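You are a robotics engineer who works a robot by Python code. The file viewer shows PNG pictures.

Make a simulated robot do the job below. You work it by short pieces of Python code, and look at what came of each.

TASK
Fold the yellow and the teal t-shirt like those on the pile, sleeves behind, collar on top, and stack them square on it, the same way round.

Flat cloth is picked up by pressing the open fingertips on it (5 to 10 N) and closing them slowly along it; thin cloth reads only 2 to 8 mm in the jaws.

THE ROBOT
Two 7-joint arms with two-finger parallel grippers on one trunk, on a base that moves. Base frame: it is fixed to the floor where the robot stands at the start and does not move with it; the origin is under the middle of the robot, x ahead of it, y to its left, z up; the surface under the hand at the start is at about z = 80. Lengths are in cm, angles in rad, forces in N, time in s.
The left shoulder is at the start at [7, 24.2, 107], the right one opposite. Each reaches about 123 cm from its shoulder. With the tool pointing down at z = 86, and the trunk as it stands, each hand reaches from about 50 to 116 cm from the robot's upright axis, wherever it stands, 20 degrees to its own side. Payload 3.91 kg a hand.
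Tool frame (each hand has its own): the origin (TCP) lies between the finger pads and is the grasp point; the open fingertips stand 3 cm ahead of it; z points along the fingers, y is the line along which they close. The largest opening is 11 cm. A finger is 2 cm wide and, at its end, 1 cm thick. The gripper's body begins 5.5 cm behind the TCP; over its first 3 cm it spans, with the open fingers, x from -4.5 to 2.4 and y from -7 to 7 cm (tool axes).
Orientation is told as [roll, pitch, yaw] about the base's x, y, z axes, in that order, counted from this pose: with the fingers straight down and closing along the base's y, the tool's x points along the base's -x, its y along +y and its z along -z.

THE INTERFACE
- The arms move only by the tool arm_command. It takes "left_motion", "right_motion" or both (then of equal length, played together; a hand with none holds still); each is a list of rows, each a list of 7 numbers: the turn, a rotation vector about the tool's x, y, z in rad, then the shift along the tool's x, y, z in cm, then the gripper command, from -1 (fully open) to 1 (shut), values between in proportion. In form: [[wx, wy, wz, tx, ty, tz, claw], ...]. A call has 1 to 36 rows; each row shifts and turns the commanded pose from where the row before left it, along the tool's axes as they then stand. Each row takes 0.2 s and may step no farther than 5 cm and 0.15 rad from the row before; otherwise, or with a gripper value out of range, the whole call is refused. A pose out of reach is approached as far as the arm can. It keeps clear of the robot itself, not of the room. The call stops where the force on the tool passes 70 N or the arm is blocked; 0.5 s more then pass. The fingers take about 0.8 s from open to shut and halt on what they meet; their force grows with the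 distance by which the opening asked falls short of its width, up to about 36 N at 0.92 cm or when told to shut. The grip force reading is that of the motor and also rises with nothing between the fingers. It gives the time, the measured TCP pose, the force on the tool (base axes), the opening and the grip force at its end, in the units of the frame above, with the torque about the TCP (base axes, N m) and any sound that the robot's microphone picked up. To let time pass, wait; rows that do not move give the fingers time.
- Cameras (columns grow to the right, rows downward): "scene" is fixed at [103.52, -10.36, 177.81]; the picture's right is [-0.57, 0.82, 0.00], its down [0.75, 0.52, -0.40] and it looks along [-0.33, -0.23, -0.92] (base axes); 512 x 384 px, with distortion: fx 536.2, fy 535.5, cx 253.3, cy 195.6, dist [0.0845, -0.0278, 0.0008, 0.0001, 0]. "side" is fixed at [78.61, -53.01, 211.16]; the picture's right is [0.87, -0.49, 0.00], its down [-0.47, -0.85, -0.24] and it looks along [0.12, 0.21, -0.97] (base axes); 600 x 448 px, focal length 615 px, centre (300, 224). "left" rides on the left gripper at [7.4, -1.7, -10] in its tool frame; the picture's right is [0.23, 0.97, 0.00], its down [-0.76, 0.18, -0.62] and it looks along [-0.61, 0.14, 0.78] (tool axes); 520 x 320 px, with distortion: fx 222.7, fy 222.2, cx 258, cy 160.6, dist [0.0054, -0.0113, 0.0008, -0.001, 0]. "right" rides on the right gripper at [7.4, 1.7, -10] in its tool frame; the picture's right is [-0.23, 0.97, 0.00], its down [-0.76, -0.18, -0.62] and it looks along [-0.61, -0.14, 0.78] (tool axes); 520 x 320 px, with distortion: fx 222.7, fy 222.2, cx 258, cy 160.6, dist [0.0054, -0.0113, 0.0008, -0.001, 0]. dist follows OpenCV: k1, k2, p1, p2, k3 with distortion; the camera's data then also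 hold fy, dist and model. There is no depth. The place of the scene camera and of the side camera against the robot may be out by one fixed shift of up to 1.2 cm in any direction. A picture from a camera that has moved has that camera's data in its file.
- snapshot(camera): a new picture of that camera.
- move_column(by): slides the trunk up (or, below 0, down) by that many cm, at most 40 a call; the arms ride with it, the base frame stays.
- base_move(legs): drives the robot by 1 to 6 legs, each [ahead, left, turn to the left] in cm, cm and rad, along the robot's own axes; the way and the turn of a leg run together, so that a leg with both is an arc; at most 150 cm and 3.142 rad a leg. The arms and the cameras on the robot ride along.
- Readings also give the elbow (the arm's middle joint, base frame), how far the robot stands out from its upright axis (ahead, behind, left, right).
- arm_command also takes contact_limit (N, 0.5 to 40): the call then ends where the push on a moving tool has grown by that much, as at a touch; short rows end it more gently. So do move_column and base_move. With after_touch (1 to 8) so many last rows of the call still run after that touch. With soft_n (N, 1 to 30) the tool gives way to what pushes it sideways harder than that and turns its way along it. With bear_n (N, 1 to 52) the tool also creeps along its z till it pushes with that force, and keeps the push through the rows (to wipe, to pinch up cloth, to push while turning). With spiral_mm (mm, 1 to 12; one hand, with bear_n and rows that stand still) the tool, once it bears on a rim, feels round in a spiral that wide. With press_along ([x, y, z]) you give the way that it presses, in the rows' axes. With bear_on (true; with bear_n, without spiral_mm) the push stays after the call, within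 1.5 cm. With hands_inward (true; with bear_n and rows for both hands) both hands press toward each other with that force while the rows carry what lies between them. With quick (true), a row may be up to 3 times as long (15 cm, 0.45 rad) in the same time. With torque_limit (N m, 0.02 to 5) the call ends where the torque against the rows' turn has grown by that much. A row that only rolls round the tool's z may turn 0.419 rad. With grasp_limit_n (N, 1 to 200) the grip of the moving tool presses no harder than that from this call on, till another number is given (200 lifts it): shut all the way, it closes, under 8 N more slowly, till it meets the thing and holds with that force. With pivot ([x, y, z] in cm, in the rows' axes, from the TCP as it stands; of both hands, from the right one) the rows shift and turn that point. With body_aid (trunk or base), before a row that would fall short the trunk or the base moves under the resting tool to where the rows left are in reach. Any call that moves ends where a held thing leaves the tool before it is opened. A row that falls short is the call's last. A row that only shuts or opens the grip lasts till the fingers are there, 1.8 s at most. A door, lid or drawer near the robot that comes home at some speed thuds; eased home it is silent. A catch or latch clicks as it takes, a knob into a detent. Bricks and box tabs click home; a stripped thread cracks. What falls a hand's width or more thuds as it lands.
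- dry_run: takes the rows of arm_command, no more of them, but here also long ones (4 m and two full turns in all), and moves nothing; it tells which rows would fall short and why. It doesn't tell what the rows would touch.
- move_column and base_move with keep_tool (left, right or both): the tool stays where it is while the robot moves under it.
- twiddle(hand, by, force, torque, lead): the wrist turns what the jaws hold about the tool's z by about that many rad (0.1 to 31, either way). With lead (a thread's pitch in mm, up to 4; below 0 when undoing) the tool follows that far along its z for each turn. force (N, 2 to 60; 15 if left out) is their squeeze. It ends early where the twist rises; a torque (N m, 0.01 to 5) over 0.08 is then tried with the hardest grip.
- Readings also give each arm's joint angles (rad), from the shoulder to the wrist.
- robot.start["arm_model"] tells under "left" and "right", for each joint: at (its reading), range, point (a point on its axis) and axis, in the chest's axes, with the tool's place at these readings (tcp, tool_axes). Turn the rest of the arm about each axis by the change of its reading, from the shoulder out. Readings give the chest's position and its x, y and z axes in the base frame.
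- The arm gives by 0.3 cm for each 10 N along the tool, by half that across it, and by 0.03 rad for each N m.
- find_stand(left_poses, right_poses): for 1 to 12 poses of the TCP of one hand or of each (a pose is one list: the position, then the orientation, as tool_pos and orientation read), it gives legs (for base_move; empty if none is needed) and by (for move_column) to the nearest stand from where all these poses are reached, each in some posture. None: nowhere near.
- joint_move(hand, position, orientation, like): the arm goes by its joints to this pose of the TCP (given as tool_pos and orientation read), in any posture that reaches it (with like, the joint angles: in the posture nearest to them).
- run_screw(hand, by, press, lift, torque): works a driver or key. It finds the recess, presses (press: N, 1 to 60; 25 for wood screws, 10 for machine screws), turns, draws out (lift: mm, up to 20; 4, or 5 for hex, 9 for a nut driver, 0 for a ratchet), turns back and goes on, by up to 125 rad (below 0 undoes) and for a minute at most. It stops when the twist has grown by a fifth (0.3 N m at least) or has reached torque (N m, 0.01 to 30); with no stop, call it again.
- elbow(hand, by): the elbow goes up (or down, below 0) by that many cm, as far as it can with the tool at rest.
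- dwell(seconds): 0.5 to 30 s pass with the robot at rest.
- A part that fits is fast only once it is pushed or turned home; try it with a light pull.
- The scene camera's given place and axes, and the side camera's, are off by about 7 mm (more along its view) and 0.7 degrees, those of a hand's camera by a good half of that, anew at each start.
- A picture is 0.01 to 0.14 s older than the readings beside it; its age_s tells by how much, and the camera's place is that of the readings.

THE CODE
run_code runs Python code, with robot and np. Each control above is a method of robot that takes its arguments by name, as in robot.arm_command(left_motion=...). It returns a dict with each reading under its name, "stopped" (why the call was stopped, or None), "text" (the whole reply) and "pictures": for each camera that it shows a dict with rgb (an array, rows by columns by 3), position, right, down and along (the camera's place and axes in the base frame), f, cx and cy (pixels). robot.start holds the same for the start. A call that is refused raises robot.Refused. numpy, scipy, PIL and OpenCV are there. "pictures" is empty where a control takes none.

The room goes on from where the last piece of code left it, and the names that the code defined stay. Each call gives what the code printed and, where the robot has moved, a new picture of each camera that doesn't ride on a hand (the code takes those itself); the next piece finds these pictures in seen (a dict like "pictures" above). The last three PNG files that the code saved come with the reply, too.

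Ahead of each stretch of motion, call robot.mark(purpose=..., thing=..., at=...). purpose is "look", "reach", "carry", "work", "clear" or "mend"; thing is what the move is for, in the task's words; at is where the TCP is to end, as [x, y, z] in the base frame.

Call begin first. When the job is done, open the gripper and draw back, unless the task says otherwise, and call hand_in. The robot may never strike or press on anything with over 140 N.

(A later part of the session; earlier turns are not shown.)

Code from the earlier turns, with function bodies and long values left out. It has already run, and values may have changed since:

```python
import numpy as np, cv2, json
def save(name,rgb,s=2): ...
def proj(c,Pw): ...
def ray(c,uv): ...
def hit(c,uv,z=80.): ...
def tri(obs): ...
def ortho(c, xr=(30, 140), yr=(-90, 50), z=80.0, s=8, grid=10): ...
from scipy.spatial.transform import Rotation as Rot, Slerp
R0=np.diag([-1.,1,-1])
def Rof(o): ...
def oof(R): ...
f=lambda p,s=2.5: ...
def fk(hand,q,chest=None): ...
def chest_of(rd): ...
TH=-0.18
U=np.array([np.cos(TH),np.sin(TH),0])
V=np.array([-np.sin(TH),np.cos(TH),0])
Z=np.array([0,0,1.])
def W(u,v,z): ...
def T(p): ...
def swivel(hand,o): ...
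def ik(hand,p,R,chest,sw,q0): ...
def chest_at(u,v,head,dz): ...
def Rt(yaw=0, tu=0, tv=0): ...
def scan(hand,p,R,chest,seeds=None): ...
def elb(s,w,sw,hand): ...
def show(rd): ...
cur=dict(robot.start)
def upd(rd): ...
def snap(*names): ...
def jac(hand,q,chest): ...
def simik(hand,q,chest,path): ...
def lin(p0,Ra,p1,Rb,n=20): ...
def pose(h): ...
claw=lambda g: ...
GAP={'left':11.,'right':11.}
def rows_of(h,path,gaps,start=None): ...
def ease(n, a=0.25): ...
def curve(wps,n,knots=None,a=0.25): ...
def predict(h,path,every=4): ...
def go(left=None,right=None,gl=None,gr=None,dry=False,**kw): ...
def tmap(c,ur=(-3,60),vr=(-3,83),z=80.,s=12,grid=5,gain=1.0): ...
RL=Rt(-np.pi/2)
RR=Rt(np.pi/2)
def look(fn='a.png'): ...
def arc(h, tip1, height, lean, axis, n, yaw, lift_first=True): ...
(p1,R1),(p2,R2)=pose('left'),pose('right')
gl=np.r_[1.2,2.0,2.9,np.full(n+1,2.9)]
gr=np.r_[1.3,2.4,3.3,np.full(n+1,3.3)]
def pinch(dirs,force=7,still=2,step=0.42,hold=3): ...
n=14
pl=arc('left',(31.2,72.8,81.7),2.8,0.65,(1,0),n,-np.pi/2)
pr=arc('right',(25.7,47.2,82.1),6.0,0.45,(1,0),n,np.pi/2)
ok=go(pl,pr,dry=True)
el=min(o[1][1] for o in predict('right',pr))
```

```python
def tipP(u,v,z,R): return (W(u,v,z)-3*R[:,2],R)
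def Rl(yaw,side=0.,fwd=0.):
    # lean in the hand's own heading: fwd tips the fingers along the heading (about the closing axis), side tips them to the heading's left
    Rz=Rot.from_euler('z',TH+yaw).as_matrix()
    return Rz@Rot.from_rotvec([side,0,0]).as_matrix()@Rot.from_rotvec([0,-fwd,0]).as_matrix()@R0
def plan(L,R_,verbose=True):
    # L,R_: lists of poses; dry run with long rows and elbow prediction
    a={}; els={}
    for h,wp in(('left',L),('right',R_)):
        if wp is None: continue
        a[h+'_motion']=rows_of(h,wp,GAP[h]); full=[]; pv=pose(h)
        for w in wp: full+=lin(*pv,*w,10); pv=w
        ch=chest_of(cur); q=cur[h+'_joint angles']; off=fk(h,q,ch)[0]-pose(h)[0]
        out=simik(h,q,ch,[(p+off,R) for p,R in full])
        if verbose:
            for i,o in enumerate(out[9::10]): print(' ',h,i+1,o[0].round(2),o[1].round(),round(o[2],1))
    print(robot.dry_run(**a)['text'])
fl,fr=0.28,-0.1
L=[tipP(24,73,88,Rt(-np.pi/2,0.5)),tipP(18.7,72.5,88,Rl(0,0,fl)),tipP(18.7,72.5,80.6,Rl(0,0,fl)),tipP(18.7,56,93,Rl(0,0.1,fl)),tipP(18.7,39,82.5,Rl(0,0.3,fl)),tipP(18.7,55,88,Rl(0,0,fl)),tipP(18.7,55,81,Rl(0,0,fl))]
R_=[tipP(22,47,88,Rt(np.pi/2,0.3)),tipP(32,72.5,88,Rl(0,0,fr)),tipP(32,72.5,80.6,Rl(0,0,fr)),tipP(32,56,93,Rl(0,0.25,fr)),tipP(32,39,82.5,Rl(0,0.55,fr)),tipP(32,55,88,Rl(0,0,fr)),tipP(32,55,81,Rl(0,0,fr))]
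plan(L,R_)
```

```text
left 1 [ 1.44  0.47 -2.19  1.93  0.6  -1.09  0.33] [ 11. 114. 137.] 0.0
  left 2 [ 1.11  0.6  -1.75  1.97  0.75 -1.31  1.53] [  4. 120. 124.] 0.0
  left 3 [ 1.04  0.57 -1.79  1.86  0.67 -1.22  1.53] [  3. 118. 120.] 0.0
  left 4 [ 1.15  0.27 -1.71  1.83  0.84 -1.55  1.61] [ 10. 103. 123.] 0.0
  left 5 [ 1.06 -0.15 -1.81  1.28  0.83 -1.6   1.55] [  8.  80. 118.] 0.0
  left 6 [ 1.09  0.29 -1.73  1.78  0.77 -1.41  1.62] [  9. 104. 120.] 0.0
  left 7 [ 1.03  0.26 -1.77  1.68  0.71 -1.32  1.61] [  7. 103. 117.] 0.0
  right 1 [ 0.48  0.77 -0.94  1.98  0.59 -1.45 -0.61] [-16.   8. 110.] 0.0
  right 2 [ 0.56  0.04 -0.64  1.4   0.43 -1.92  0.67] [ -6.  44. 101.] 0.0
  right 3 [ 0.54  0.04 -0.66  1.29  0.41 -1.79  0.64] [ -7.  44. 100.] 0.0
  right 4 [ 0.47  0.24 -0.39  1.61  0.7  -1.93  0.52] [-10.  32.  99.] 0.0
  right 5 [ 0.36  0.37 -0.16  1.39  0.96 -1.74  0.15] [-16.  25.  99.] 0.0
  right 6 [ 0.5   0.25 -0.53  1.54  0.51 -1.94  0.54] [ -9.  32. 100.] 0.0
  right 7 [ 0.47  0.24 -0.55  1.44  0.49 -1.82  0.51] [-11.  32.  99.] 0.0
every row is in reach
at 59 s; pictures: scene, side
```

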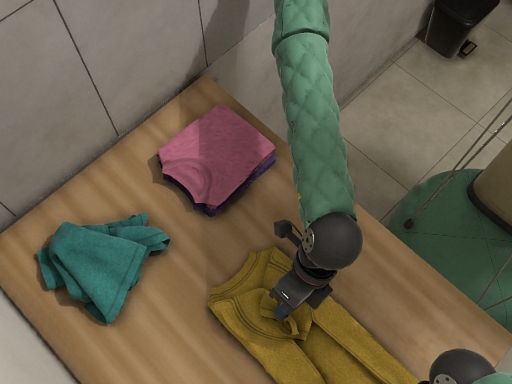

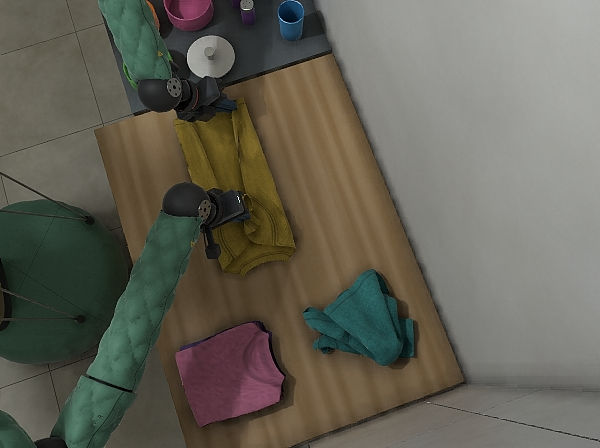

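```python
for du in (4,8,10,12):
    print(du,end=' '); plan([tipP(20,72,90,Rl(0))]*1,[tipP(20+du,72,90,Rl(0))],False)
from scipy.spatial import cKDTree
def box(x,y,z,s=1.0):
    g=np.stack(np.meshgrid(*[np.linspace(a,b,max(2,int((b-a)/s)+1)) for a,b in(x,y,z)],indexing='ij'),-1).reshape(-1,3); return g
def handpts(h,gap=3):
    cy=-1.7 if h=='left' else 1.7
    return np.vstack([box((-1,1),(-gap/2-1.2,gap/2+1.2),(-5.5,3)),box((-4.5,2.4),(-7,7),(-8.5,-5.5)),box((-3,3),(-6.5,6.5),(-13,-8.5)),box((5.5,10),(cy-2,cy+2),(-13.5,-9))])
def spheres(h,q,ch,p,R):
    t,_,o=fk(h,q,ch); o=o+(p-t); S=[]
    for a,b,ra,rb in((o[1],o[3],7,6.5),(o[3],o[5],6.2,5.2),(o[5],o[5]+6*R[:,2],5.2,4.2)):
        for s in np.linspace(0,1,14): S.append(np.r_[a+(b-a)*s,ra+(rb-ra)*s])
    hp=handpts(h,GAP[h])@R.T+p
    return np.array(S),hp
def clearance(pl,pr,verbose=True):
    ch=chest_of(cur); n=len(pl if pl is not None else pr); Q={}; PP={}
    for h,pth in(('left',pl),('right',pr)):
        q=cur[h+'_joint angles']
        if pth is None: PP[h]=[pose(h)]*n; Q[h]=[q]*n
        else:
            off=fk(h,q,ch)[0]-pose(h)[0]; PP[h]=pth; Q[h]=[o[0] for o in simik(h,q,ch,[(p+off,R) for p,R in pth])]
    res=[]
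    for i in range(n):
        (Sl,Hl),(Sr,Hr)=[spheres(h,Q[h][i],ch,*PP[h][i]) for h in('left','right')]
        A=np.vstack([Sl,np.c_[Hl,np.zeros(len(Hl))]]); B=np.vstack([Sr,np.c_[Hr,np.zeros(len(Hr))]])
        d=min(cKDTree(Hl).query(Hr)[0].min(),(cKDTree(Hl).query(Sr[:,:3])[0]-Sr[:,3]).min(),(cKDTree(Hr).query(Sl[:,:3])[0]-Sl[:,3]).min(),(np.linalg.norm(Sl[:,None,:3]-Sr[None,:,:3],axis=2)-Sl[:,None,3]-Sr[None,:,3]).min())
        Al=np.vstack([A,B]); Tt=T(Al[:,:3]); body=np.vstack([Hl[handpts('left',GAP['left'])[:,2]<-5.4],Hr[handpts('right',GAP['right'])[:,2]<-5.4]])
        res.append([d,(Tt[:,1]-Al[:,3]).min()+0.7,57.5-(Tt[:,0]+Al[:,3]).max(),min(body[:,2].min(),(Sl[:,2]-Sl[:,3]).min(),(Sr[:,2]-Sr[:,3]).min())-80])
    res=np.array(res)
    if verbose: print('clear: arms %.1f (row %d), right wall %.1f (row %d), back wall %.1f, above table %.1f'%(res[:,0].min(),res[:,0].argmin(),res[:,1].min(),res[:,1].argmin(),res[:,2].min(),res[:,3].min()))
    return res
def dense(h,wp,k=4):
    full=[]; pv=pose(h)
    for w in wp: full+=lin(*pv,*w,k); pv=w
    return full
print(clearance(dense('left',L),dense('right',R_)).round(1)[3::4])
```

```text
4 left hand would fall short: row 1 (row 1: the arm would meet the other arm; short by 5.8 cm and 0.75 rad; another posture of the arm reaches the last pose; with body_aid the robot looks for a place from which the rows are in reach)
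right hand would fall short: row 1 (row 1: the arm would meet the other arm; short by 12.8 cm and 0.803 rad; the last pose is in reach with the trunk moved by -10.0 cm; with body_aid the robot looks for a place from which the rows are in reach)
8 left hand would fall short: row 1 (row 1: the arm would meet the other arm; short by 6.4 cm and 0.82 rad; another posture of the arm reaches the last pose; with body_aid the robot looks for a place from which the rows are in reach)
right hand would fall short: row 1 (row 1: the arm would meet the other arm; short by 12.1 cm and 0.75 rad; the last pose is in reach with the trunk moved by -5.0 cm; with body_aid the robot looks for a place from which the rows are in reach)
10 right hand would fall short: row 1 (row 1: the arm would meet the other arm; short by 11.8 cm and 0.716 rad; the last pose is in reach with the trunk moved by -5.0 cm; with body_aid the robot looks for a place from which the rows are in reach)
12 right hand would fall short: row 1 (row 1: the arm would meet the other arm; short by 4.0 cm and 0.244 rad; another posture of the arm reaches the last pose; with body_aid the robot looks for a place from which the rows are in reach)
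clear: arms -3.5 (row 19), right wall 2.2 (row 3), back wall 18.1, above table 5.7
[[15.7  2.2 31.3 12.1]
 [-0.3 37.  18.1 13.5]
 [ 0.8 37.  18.1  8.1]
 [-1.2 26.4 18.1 12.1]
 [-3.5 18.8 18.1  5.7]
 [-2.6 26.  18.1 12.7]
 [-1.1 26.5 18.1  8.5]]
at 59 s; pictures: scene, side
```

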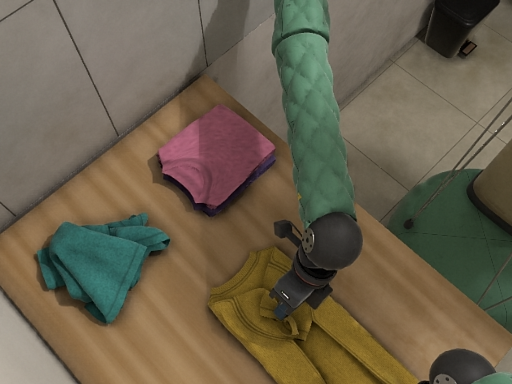

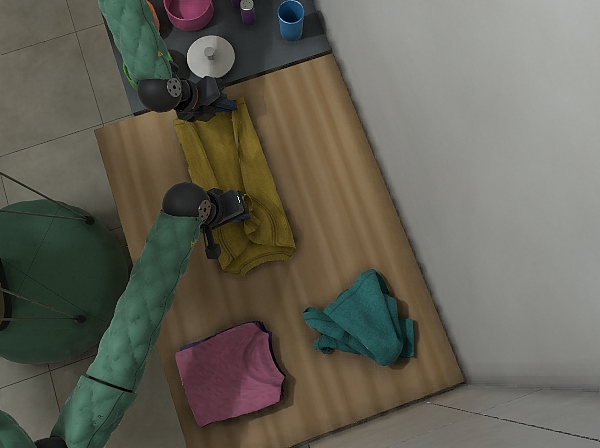

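```python
def spheres(h,q,ch,p,R):
    t,_,o=fk(h,q,ch); o=o+(p-t); S=[]
    for a,b,ra,rb,k in((o[1],o[3],6.2,5.6,10),(o[3],o[4],5.6,5.0,5),(o[4],o[5],5.0,4.4,12),(o[5],o[5]+6*R[:,2],4.7,4.0,4)):
        for s in np.linspace(0,1,k): S.append(np.r_[a+(b-a)*s,ra+(rb-ra)*s])
    hp=handpts(h,GAP[h])@R.T+p
    return np.array(S),hp
for fl,fr,sl,sr in [(0.28,-0.1,0.3,0.55),(0.2,-0.2,0.2,0.65),(0.15,-0.25,0.25,0.7)]:
    L=[tipP(24,73,88,Rt(-np.pi/2,0.5)),tipP(18.7,72.5,88,Rl(0,-0.1,fl)),tipP(18.7,72.5,80.6,Rl(0,-0.1,fl)),tipP(18.7,56,93,Rl(0,0.0,fl)),tipP(18.7,39,82.5,Rl(0,sl,fl)),tipP(18.7,55,88,Rl(0,-0.2,fl)),tipP(18.7,55,81,Rl(0,-0.2,fl))]
    R_=[tipP(22,49,88,Rt(np.pi/2,0.3)),tipP(32,72.5,88,Rl(0,0,fr)),tipP(32,72.5,80.6,Rl(0,0,fr)),tipP(32,56,93,Rl(0,0.35,fr)),tipP(32,39,82.5,Rl(0,sr,fr)),tipP(32,55,88,Rl(0,0,fr)),tipP(32,55,81,Rl(0,0,fr))]
    plan(L,R_,False); print(clearance(dense('left',L),dense('right',R_)).round(1)[3::4].T)
```

```text
every row is in reach
clear: arms -1.3 (row 19), right wall 4.5 (row 3), back wall 18.6, above table 5.7
[[14.7  1.6  2.   1.5 -1.3  0.6  1.2]
 [ 4.5 37.8 37.8 27.8 20.1 27.2 27.7]
 [31.3 18.6 18.6 18.6 18.6 18.6 18.6]
 [12.1 14.2  7.4 12.3  5.7 13.5  7. ]]
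every row is in reach
clear: arms 1.1 (row 6), right wall 4.5 (row 3), back wall 16.4, above table 4.2
[[14.7  3.8  4.1  3.8  1.7  2.8  3.3]
 [ 4.5 35.8 36.5 22.6 15.7 23.2 24.1]
 [31.3 16.4 16.4 16.4 16.4 16.4 16.4]
 [12.1 15.1  7.7 15.9  4.2 14.3  7.3]]
every row is in reach
clear: arms 1.2 (row 19), right wall 4.5 (row 3), back wall 15.4, above table 3.4
[[14.7  3.8  4.   3.8  1.2  2.9  3.2]
 [ 4.5 36.2 37.  23.  16.3 23.7 24.6]
 [31.3 15.4 15.4 15.4 15.4 15.4 15.4]
 [12.1 15.1  7.7 16.3  3.4 14.5  7.5]]
at 59 s; pictures: scene, side
```

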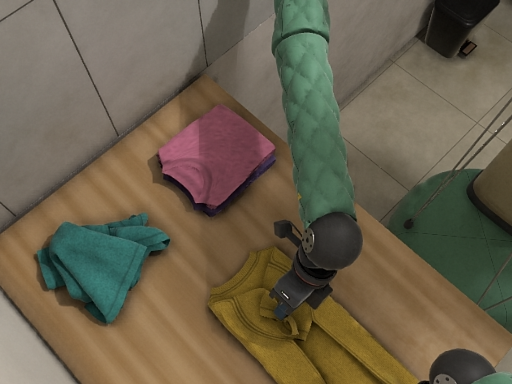

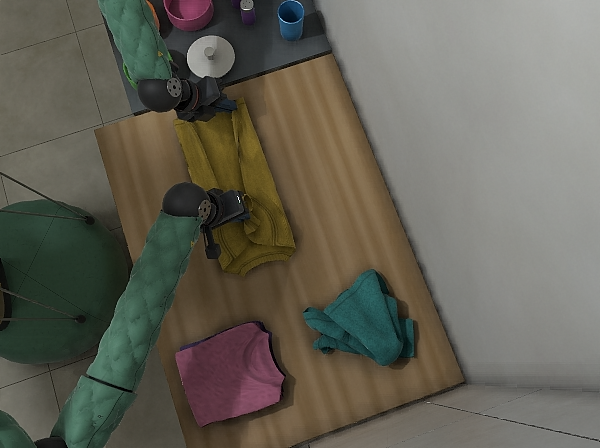

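```python
(p1,R1),(p2,R2)=pose('left'),pose('right')
RLh=Rl(0,0,0.2); RRh=Rl(0,0,-0.2)
n=22
pl=[(p1+.1*Z,R1),(p1+.3*Z,R1),(p1+.4*Z-.2*U,R1),(p1+.4*Z-.5*U,R1)]+curve([(p1+.4*Z-.5*U,R1),(p1-3.5*U+0.7*Z,R1),tipP(22,73.5,86,Rt(-1.2,0.4)),tipP(18.7,72.5,86,RLh)],n,knots=[0,.22,.5,1])
pr=[(p2+.1*Z,R2),(p2+.3*Z,R2),(p2+.4*Z-.2*U,R2),(p2+.4*Z-.5*U,R2)]+curve([(p2+.4*Z-.5*U,R2),(p2-2.8*U+0.9*Z+.3*V,R2),tipP(27,52,88,Rt(1.1,0.2)),tipP(32,65,88,Rl(0.3,0,-0.15)),tipP(32,72.5,86,RRh)],n,knots=[0,.22,.47,.78,1])
gl=np.r_[1.2,2.0,2.4,np.linspace(2.4,2.4,6),np.linspace(2.8,3.4,2),np.full(n-7,3.4)]; gr=np.r_[1.3,2.4,3.4,np.full(n+1,3.4)]
clearance(pl,pr)
if go(pl,pr,gl,gr,dry=True):
    robot.mark(purpose='reach',thing='yellow t-shirt, hem corners',at=list(W(32,72.5,83.6)))
    go(pl,pr,gl,gr)
    S11=look(); save('b.png',tmap(robot.snapshot(camera='side')['pictures']['side'],gain=1.3),1)
    save('c.png',np.hstack([tmap(S11['left'],(12,42),(56,82),80.8,22,2),tmap(S11['right'],(12,42),(56,82),80.8,22,2)]),1)
```

```text
clear: arms 0.9 (row 25), right wall 3.9 (row 8), back wall 16.4, above table 4.1
left rows 26 max step 1.65 0.135
left elbow end [  4. 119. 123.] min v 111.1 min z 123.4 q end [ 1.1   0.59 -1.76  1.91  0.83 -1.28  1.48] margin [1.63 0.82 0.37 0.59 2.03 0.73 1.52] err 0.0
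right rows 26 max step 2.97 0.155
right elbow end [ -5.  44. 102.] min v 8.7 min z 101.6 q end [ 0.59  0.03 -0.65  1.31  0.5  -1.93  0.67] margin [1.57 0.43 1.59 0.58 2.26 0.06 2.33] err 0.0
every row is in reach
Traceback (most recent call last):
  File "code27", line 11, in <module>
    go(pl,pr,gl,gr)
    ~~^^^^^^^^^^^^^
  File "code13", line 39, in go
    rd=upd(robot.arm_command(**a,**kw))
           ~~~~~~~~~~~~~~~~~^^^^^^^^^^
Refused: row 16 steps farther than a row can; nothing moved
at 59 s; pictures: scene, side
```

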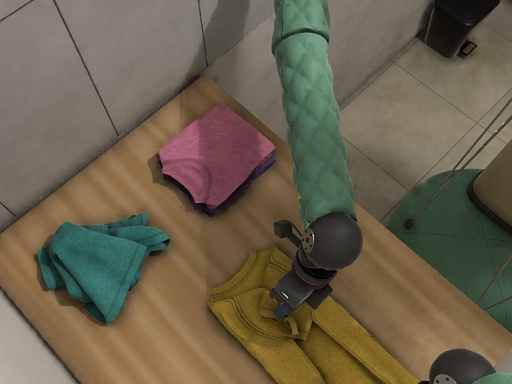

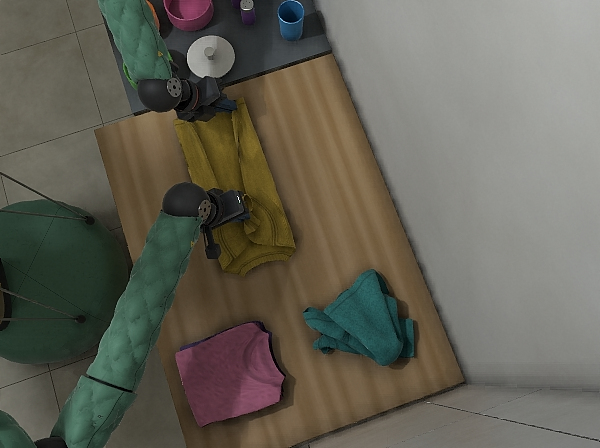

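```python
RLh=Rl(0,-0.05,0.2); n=25
pl=[(p1+.1*Z,R1),(p1+.3*Z,R1),(p1+.4*Z-.2*U,R1),(p1+.4*Z-.5*U,R1)]+curve([(p1+.4*Z-.5*U,R1),(p1-3.5*U+0.7*Z,R1),tipP(22,73.5,86,Rt(-1.2,0.4)),tipP(18.7,72.5,86,RLh)],n,knots=[0,.22,.5,1])
pr=[(p2+.1*Z,R2),(p2+.3*Z,R2),(p2+.4*Z-.2*U,R2),(p2+.4*Z-.5*U,R2)]+curve([(p2+.4*Z-.5*U,R2),(p2-2.8*U+0.9*Z+.3*V,R2),tipP(27,52,88,Rt(1.1,0.2)),tipP(32,65,88,Rl(0.3,0,-0.15)),tipP(32,72.5,86,RRh)],n,knots=[0,.22,.47,.8,1])
gl=np.r_[1.2,2.0,2.4,np.linspace(2.4,2.4,6),np.linspace(2.8,3.4,2),np.full(n-7,3.4)]; gr=np.r_[1.3,2.4,3.4,np.full(n+1,3.4)]
clearance(pl,pr)
if go(pl,pr,gl,gr,dry=True):
    go(pl,pr,gl,gr)
    S11=look(); save('b.png',tmap(robot.snapshot(camera='side')['pictures']['side'],gain=1.3),1)
    save('c.png',np.hstack([tmap(S11['left'],(12,42),(56,82),80.8,22,2),tmap(S11['right'],(12,42),(56,82),80.8,22,2)]),1)
```

```text
clear: arms 1.5 (row 28), right wall 3.9 (row 9), back wall 16.4, above table 4.1
left rows 29 max step 1.46 0.12
left elbow end [  3. 120. 123.] min v 111.1 min z 123.4 q end [ 1.1   0.61 -1.75  1.92  0.84 -1.23  1.48] margin [1.63 0.82 0.37 0.59 2.03 0.78 1.52] err 0.0
right rows 29 max step 2.41 0.128
right elbow end [ -5.  44. 102.] min v 8.7 min z 101.6 q end [ 0.59  0.03 -0.65  1.31  0.5  -1.93  0.67] margin [1.57 0.43 1.59 0.58 2.26 0.06 2.33] err 0.0
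every row is in reach
t 66.2 stopped None
  left uvz [18.1  72.59 88.98] ori [-0.051, -0.201, -0.168] F [-0.8, -0.4, -0.7] gap 3.43 gF 0.0 elbow [  3. 120. 123.] q [ 1.09  0.6  -1.74  1.92  0.82 -1.24  1.49]
  right uvz [32.6  72.44 88.85] ori [-0.005, 0.204, -0.182] F [-0.1, 0.3, 0.2] gap 3.39 gF 0.0 elbow [ -5.  44. 102.] q [ 0.58  0.04 -0.65  1.32  0.49 -1.93  0.67]
at 66 s; pictures: scene, side, a.png, b.png, c.png
```

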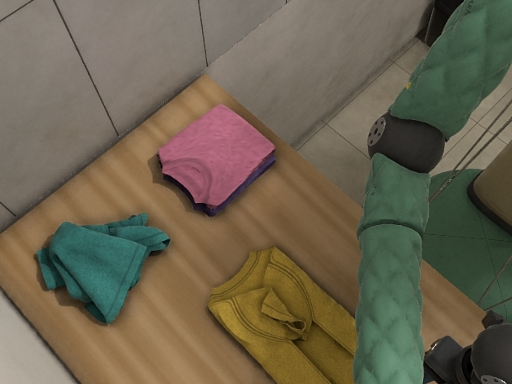

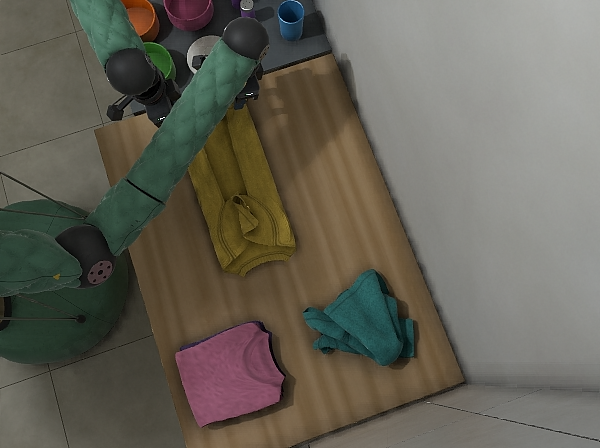

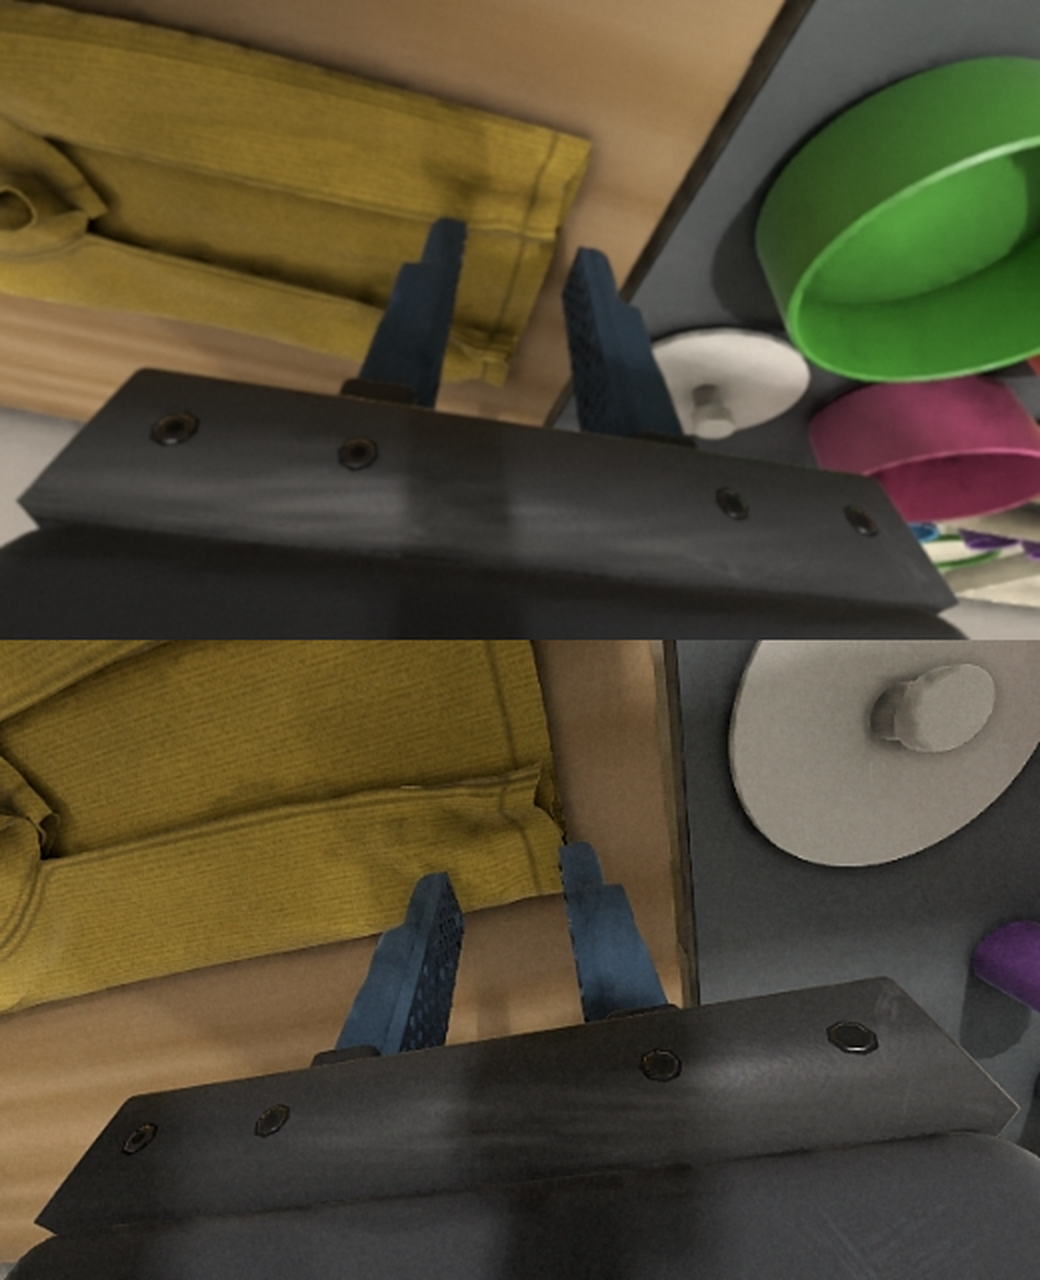

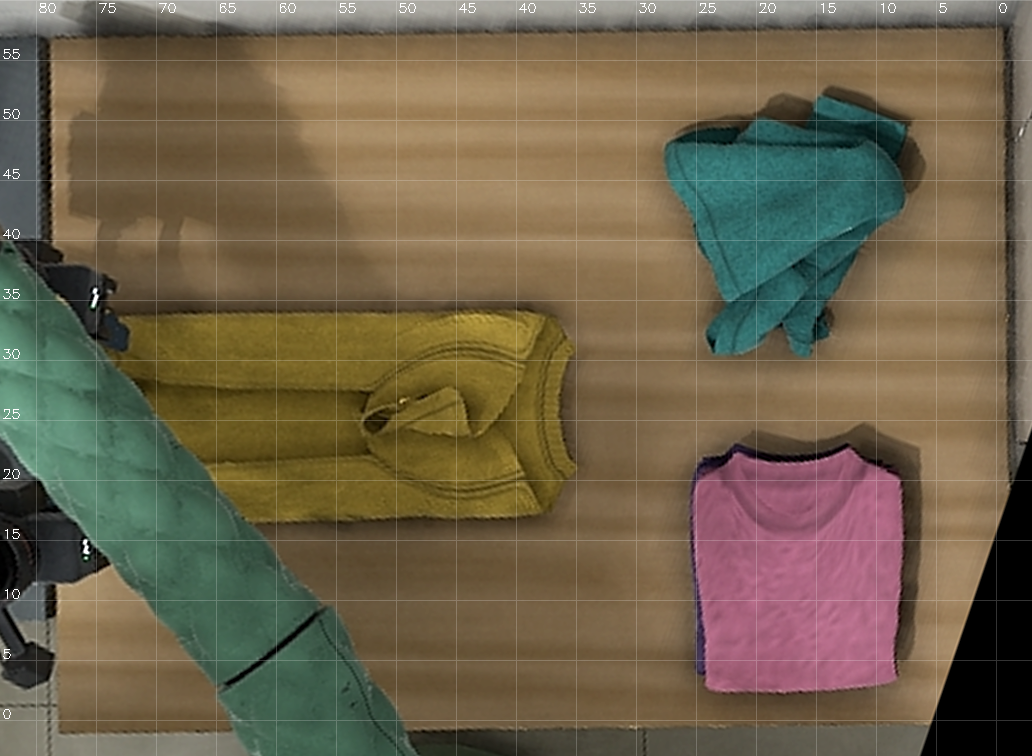

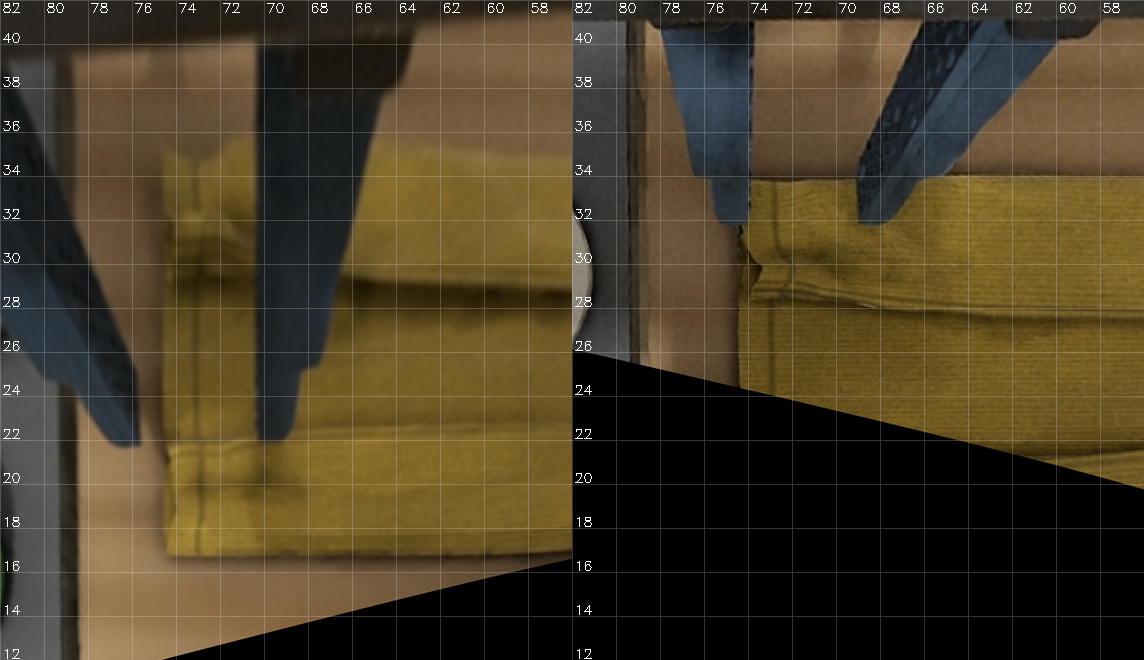

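```python
go(curve([pose('left'),tipP(18.7,72.3,81.1,RLh)],6),curve([pose('right'),tipP(32,72.3,81.1,RRh)],6))
rd=pinch({'left':-1.4*V,'right':-1.4*V})
S12=look(); save('b.png',tmap(robot.snapshot(camera='side')['pictures']['side'],gain=1.3),1)
```

```text
t 68.3 stopped None
  left uvz [18.17 72.49 84.02] ori [-0.051, -0.201, -0.169] F [-0.9, -0.4, -0.4] gap 3.43 gF 0.1 elbow [  2. 119. 120.] q [ 1.04  0.58 -1.76  1.84  0.77 -1.18  1.48]
  right uvz [32.61 72.29 84.09] ori [0.0, 0.199, -0.18] F [-0.1, -0.1, 0.7] gap 3.39 gF 0.0 elbow [ -6.  44. 101.] q [ 0.56  0.03 -0.66  1.25  0.47 -1.84  0.64]
t 76.0 stopped None
  left uvz [18.27 71.06 83.47] ori [-0.049, -0.197, -0.176] F [-0.1, 0.5, 5.6] gap 0.37 gF 36.1 elbow [  3. 117. 120.] q [ 1.03  0.55 -1.76  1.82  0.77 -1.19  1.47]
  right uvz [32.43 71.01 83.55] ori [0.003, 0.201, -0.176] F [-0.8, 1.6, 7.5] gap 0.4 gF 10.7 elbow [ -6.  44. 101.] q [ 0.56  0.05 -0.65  1.25  0.48 -1.84  0.62]
at 77 s; pictures: scene, side, a.png, b.png
```

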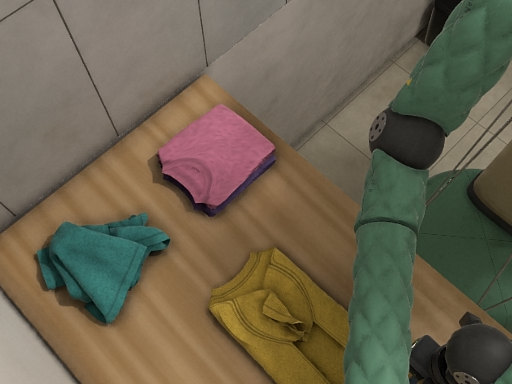

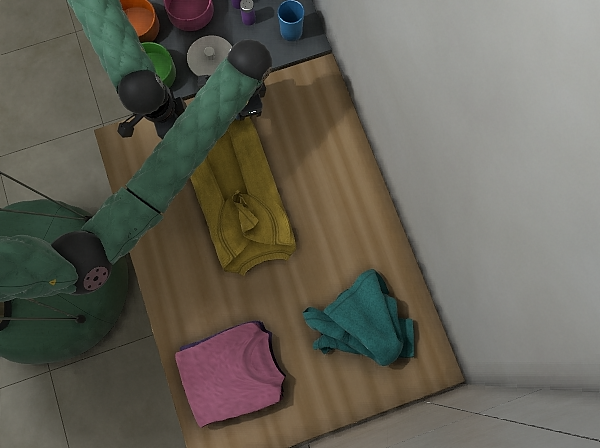

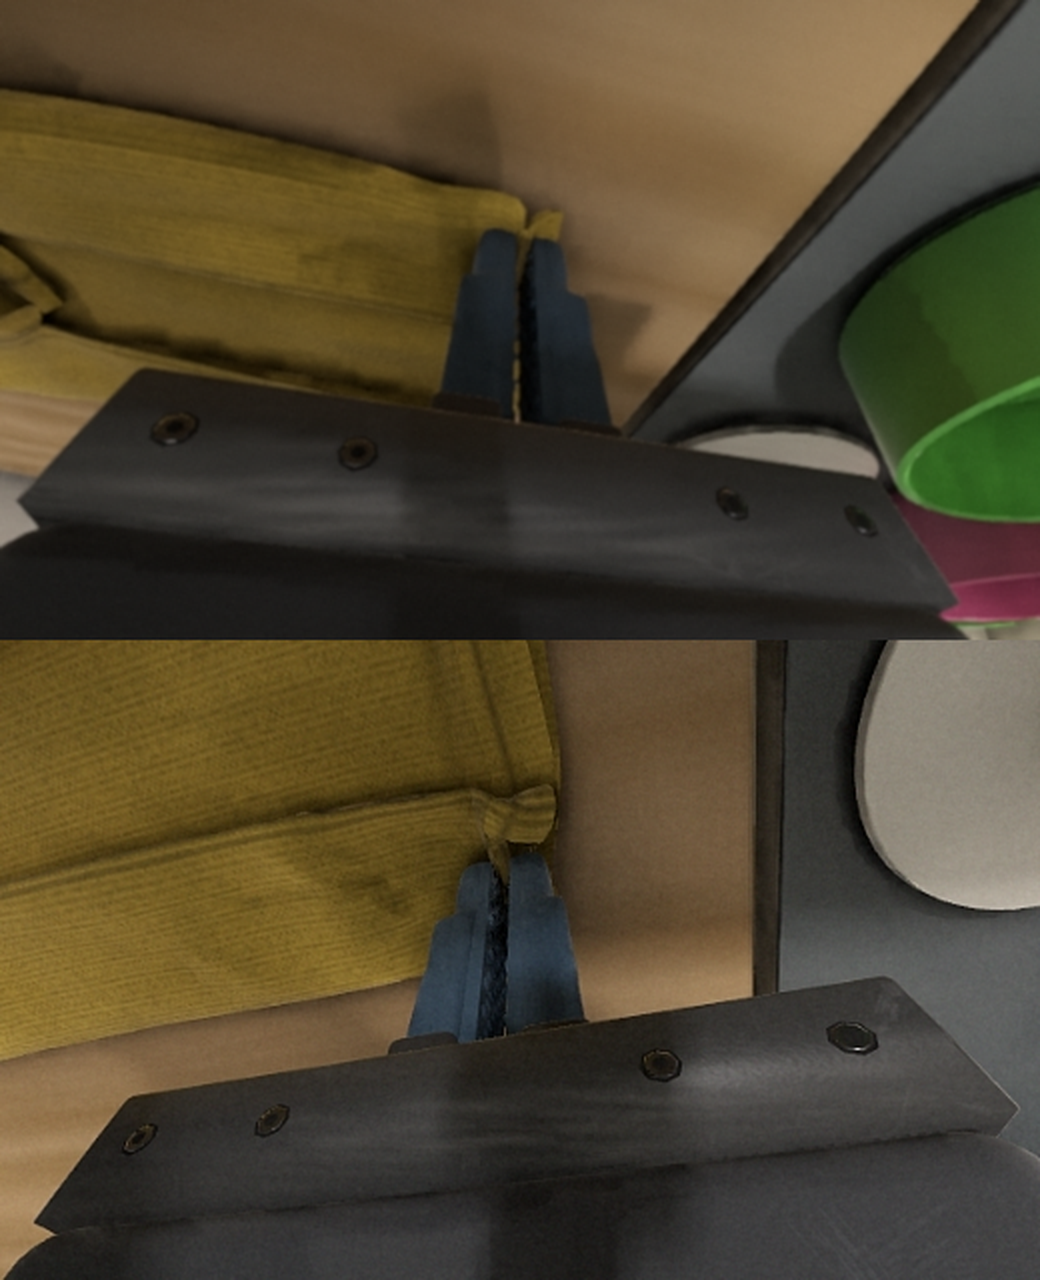

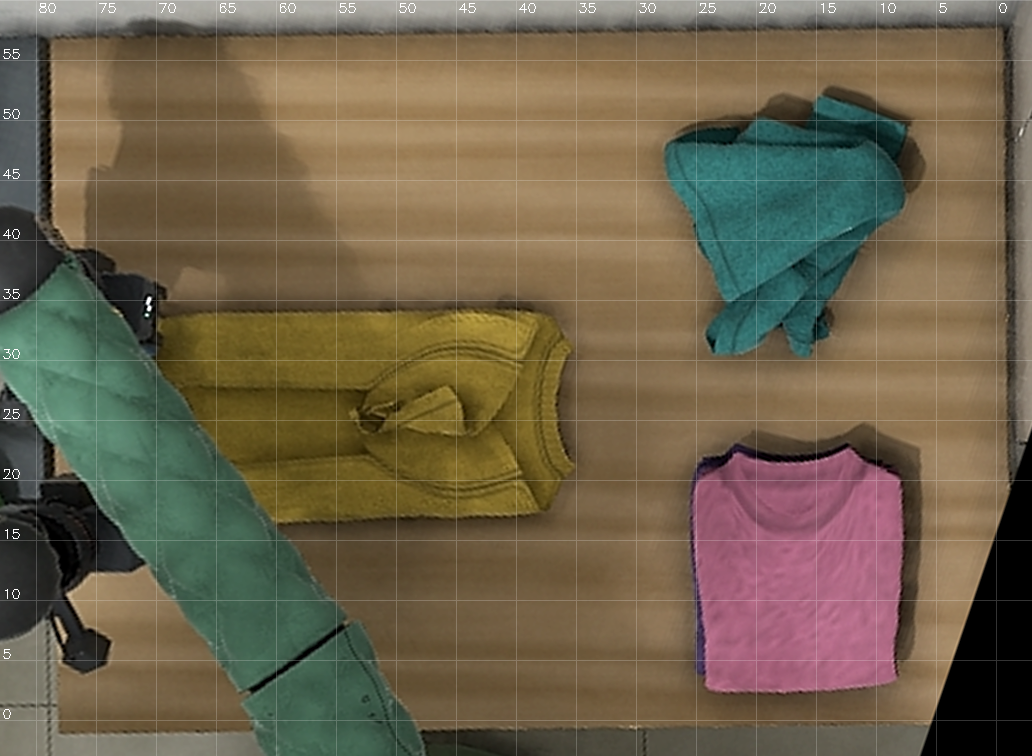

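```python
def arc2(h,tip1,height,Rend,n,pw=1.0):
    p,R=pose(h); t0=T(p+3*R[:,2]); t1=np.array(tip1,float); out=[]; sl=Slerp([0,1],Rot.from_matrix([R,Rend]))
    for s in np.clip(ease(n,0.2),0,1):
        a=np.pi*s; k=0.7*(1-np.cos(a))/2+0.3*s
        tp=t0+(t1-t0)*k+np.array([0,0,height*np.sin(a)]); Rn=sl(s**pw).as_matrix()
        out.append((W(*tp)-3*Rn[:,2],Rn))
    return out
n=22
pl=arc2('left',(18.9,41.1,82.9),9.5,Rl(0,0.2,0.18),n,1.5); pr=arc2('right',(31.9,41.1,82.9),9.5,Rl(0,0.65,-0.22),n,0.8)
clearance(pl,pr)
if go(pl,pr,dry=True):
    robot.mark(purpose='work',thing='yellow t-shirt, fold hem up to the shoulders',at=list(pr[-1][0]))
    go(pl,pr)
    S13=look(); save('b.png',tmap(robot.snapshot(camera='side')['pictures']['side'],gain=1.3),1)
```

```text
clear: arms -0.3 (row 21), right wall 22.0 (row 19), back wall 16.1, above table 4.5
left rows 22 max step 2.27 0.018
left elbow end [  9.  85. 119.] min v 84.6 min z 118.6 q end [ 1.06 -0.08 -1.77  1.34  0.91 -1.52  1.53] margin [1.83 0.32 0.8  0.65 1.93 0.48 1.42] err 0.0
right rows 22 max step 2.32 0.041
right elbow end [-14.  27.  99.] min v 26.7 min z 99.4 q end [ 0.4   0.33 -0.15  1.29  1.04 -1.84  0.1 ] margin [1.56 0.45 1.93 1.   1.83 0.07 2.39] err 0.0
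every row is in reach
t 83.2 stopped None
  left uvz [18.48 40.45 85.52] ori [0.204, -0.18, -0.213] F [-0.8, -0.2, 0.6] gap 0.37 gF 36.0 elbow [  9.  85. 118.] q [ 1.06 -0.07 -1.77  1.35  0.9  -1.52  1.54]
  right uvz [32.38 39.12 84.98] ori [0.658, 0.175, -0.051] F [0.2, -0.2, 0.3] gap 0.35 gF 9.2 elbow [-14.  20. 103.] q [ 0.44  0.49 -0.4   1.31  1.26 -1.66  0.18]
at 84 s; pictures: scene, side, a.png, b.png
```

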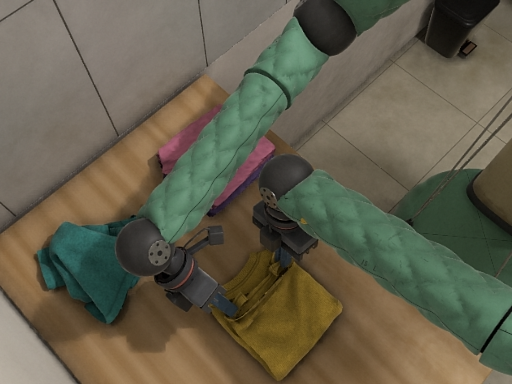

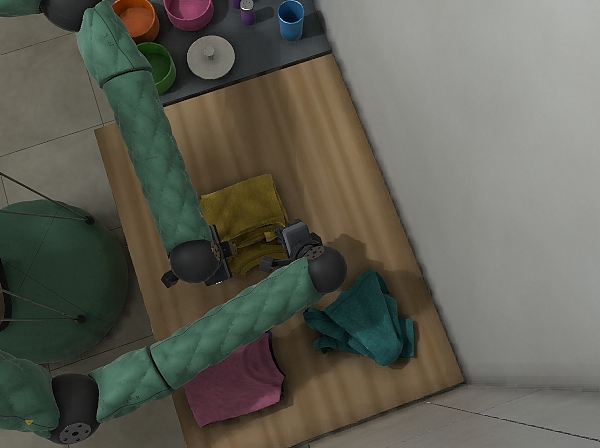

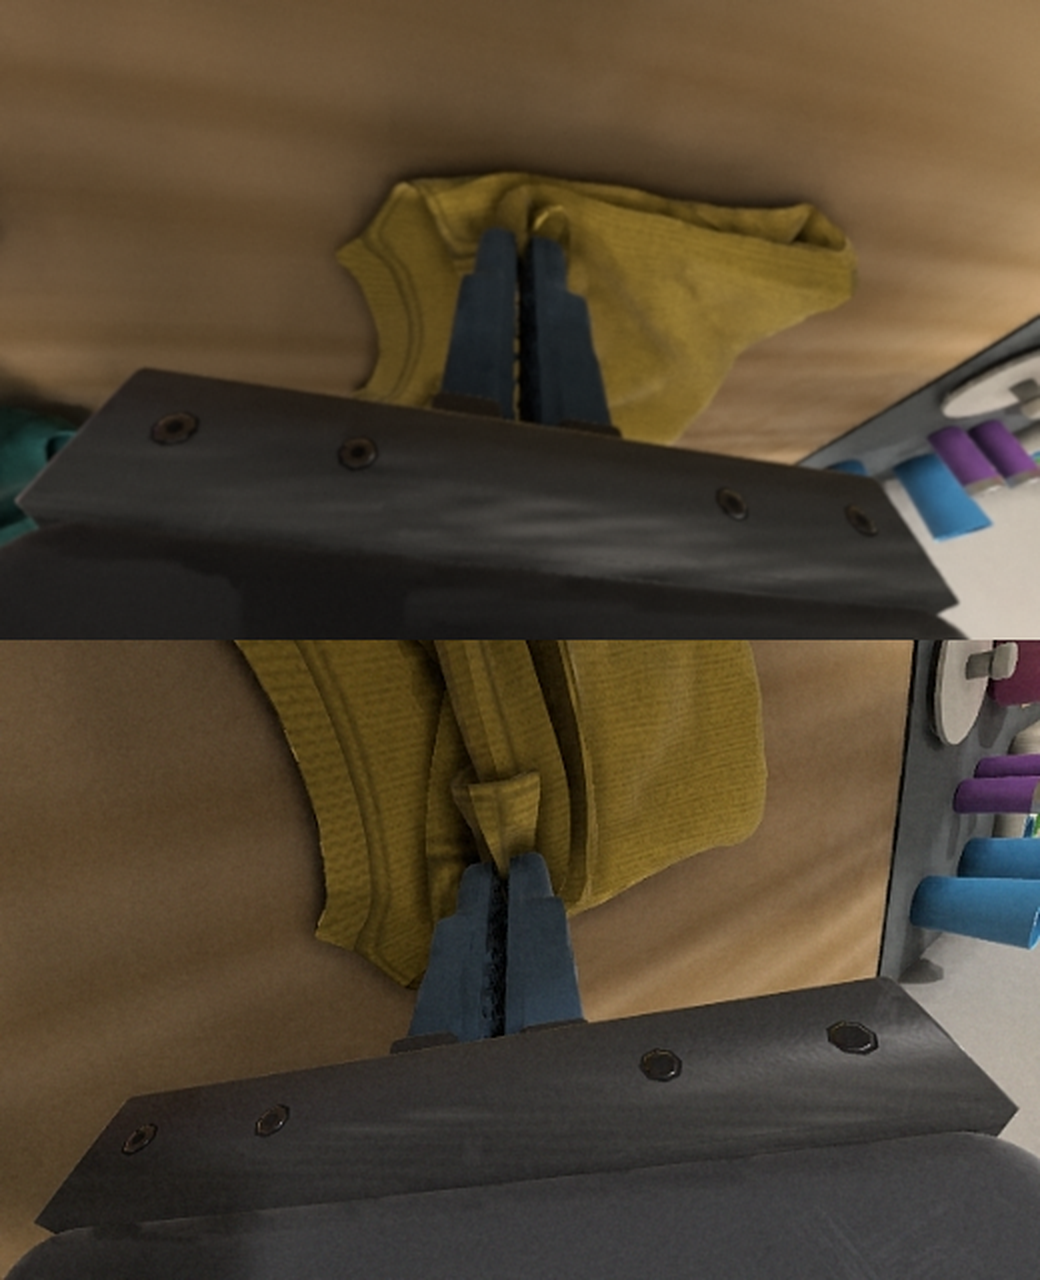

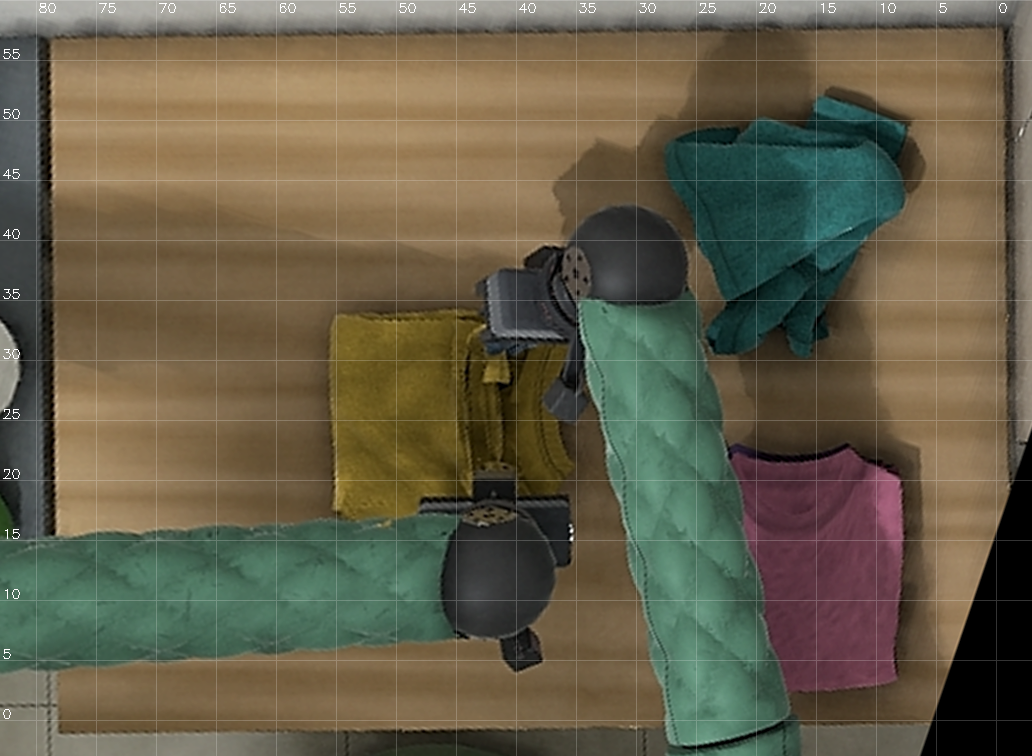

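```python
(p1,R1),(p2,R2)=pose('left'),pose('right')
RLf=Rl(0,-0.12,0.2); RRf=Rl(0,-0.05,-0.2); n=20
pl=[(p1,R1),(p1+.1*Z,R1),(p1+.1*Z-.2*V,R1),(p1+.1*Z-.5*V,R1)]+curve([(p1+.1*Z-.5*V,R1),(p1-3.6*V+0.3*Z,R1),(p1-3*V+5*Z,R1),tipP(18.7,46,89,Rl(0,0,0.2)),tipP(18.7,54,87,RLf)],n,knots=[0,.25,.45,.7,1])
pr=[(p2+.1*Z,R2),(p2+.2*Z,R2),(p2+.3*Z-.2*V,R2),(p2+.3*Z-.5*V,R2)]+curve([(p2+.3*Z-.5*V,R2),(p2-3.8*V+0.5*Z,R2),(p2-3.4*V+5*Z,R2),tipP(32,45,89,Rl(0,0.35,-0.22)),tipP(32,54,87,RRf)],n,knots=[0,.25,.45,.7,1])
gl=np.r_[1.2,1.8,2.3,np.full(11,2.3),np.linspace(2.7,4.2,4),np.full(n-14,4.2)]; gr=gl.copy()
clearance(pl,pr)
if go(pl,pr,gl,gr,dry=True):
    robot.mark(purpose='reach',thing='yellow t-shirt, folded end',at=list(W(32,54,84)))
    go(pl,pr,gl,gr)
    S14=look(); save('b.png',tmap(robot.snapshot(camera='side')['pictures']['side'],gain=1.3),1)
    save('c.png',np.hstack([tmap(S14['left'],(12,42),(33,61),81.2,22,2),tmap(S14['right'],(12,42),(33,61),81.2,22,2)]),1)
```

```text
clear: arms 2.4 (row 23), right wall 11.6 (row 13), back wall 16.0, above table 4.4
left rows 24 max step 2.65 0.049
left elbow end [  8. 105. 119.] min v 80.7 min z 118.4 q end [ 1.05  0.32 -1.68  1.76  0.83 -1.28  1.57] margin [1.87 0.26 0.8  0.75 1.92 0.43 1.41] err 0.0
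right rows 24 max step 2.57 0.081
right elbow end [ -5.  26. 105.] min v 16.4 min z 102.7 q end [ 0.64  0.37 -0.78  1.46  0.77 -1.9   0.7 ] margin [1.6  0.78 1.79 1.02 1.56 0.11 2.31] err 0.0
every row is in reach
t 91.6 stopped None
  left uvz [18.13 54.41 89.88] ori [-0.119, -0.199, -0.154] F [-0.8, -0.5, -0.9] gap 4.22 gF 0.1 elbow [  8. 105. 119.] q [ 1.06  0.31 -1.69  1.76  0.82 -1.29  1.58]
  right uvz [32.61 54.21 89.98] ori [-0.051, 0.201, -0.19] F [-0.2, 0.0, 0.1] gap 4.16 gF 0.1 elbow [ -5.  26. 105.] q [ 0.63  0.38 -0.77  1.48  0.76 -1.89  0.69]
at 92 s; pictures: scene, side, a.png, b.png, c.png
```

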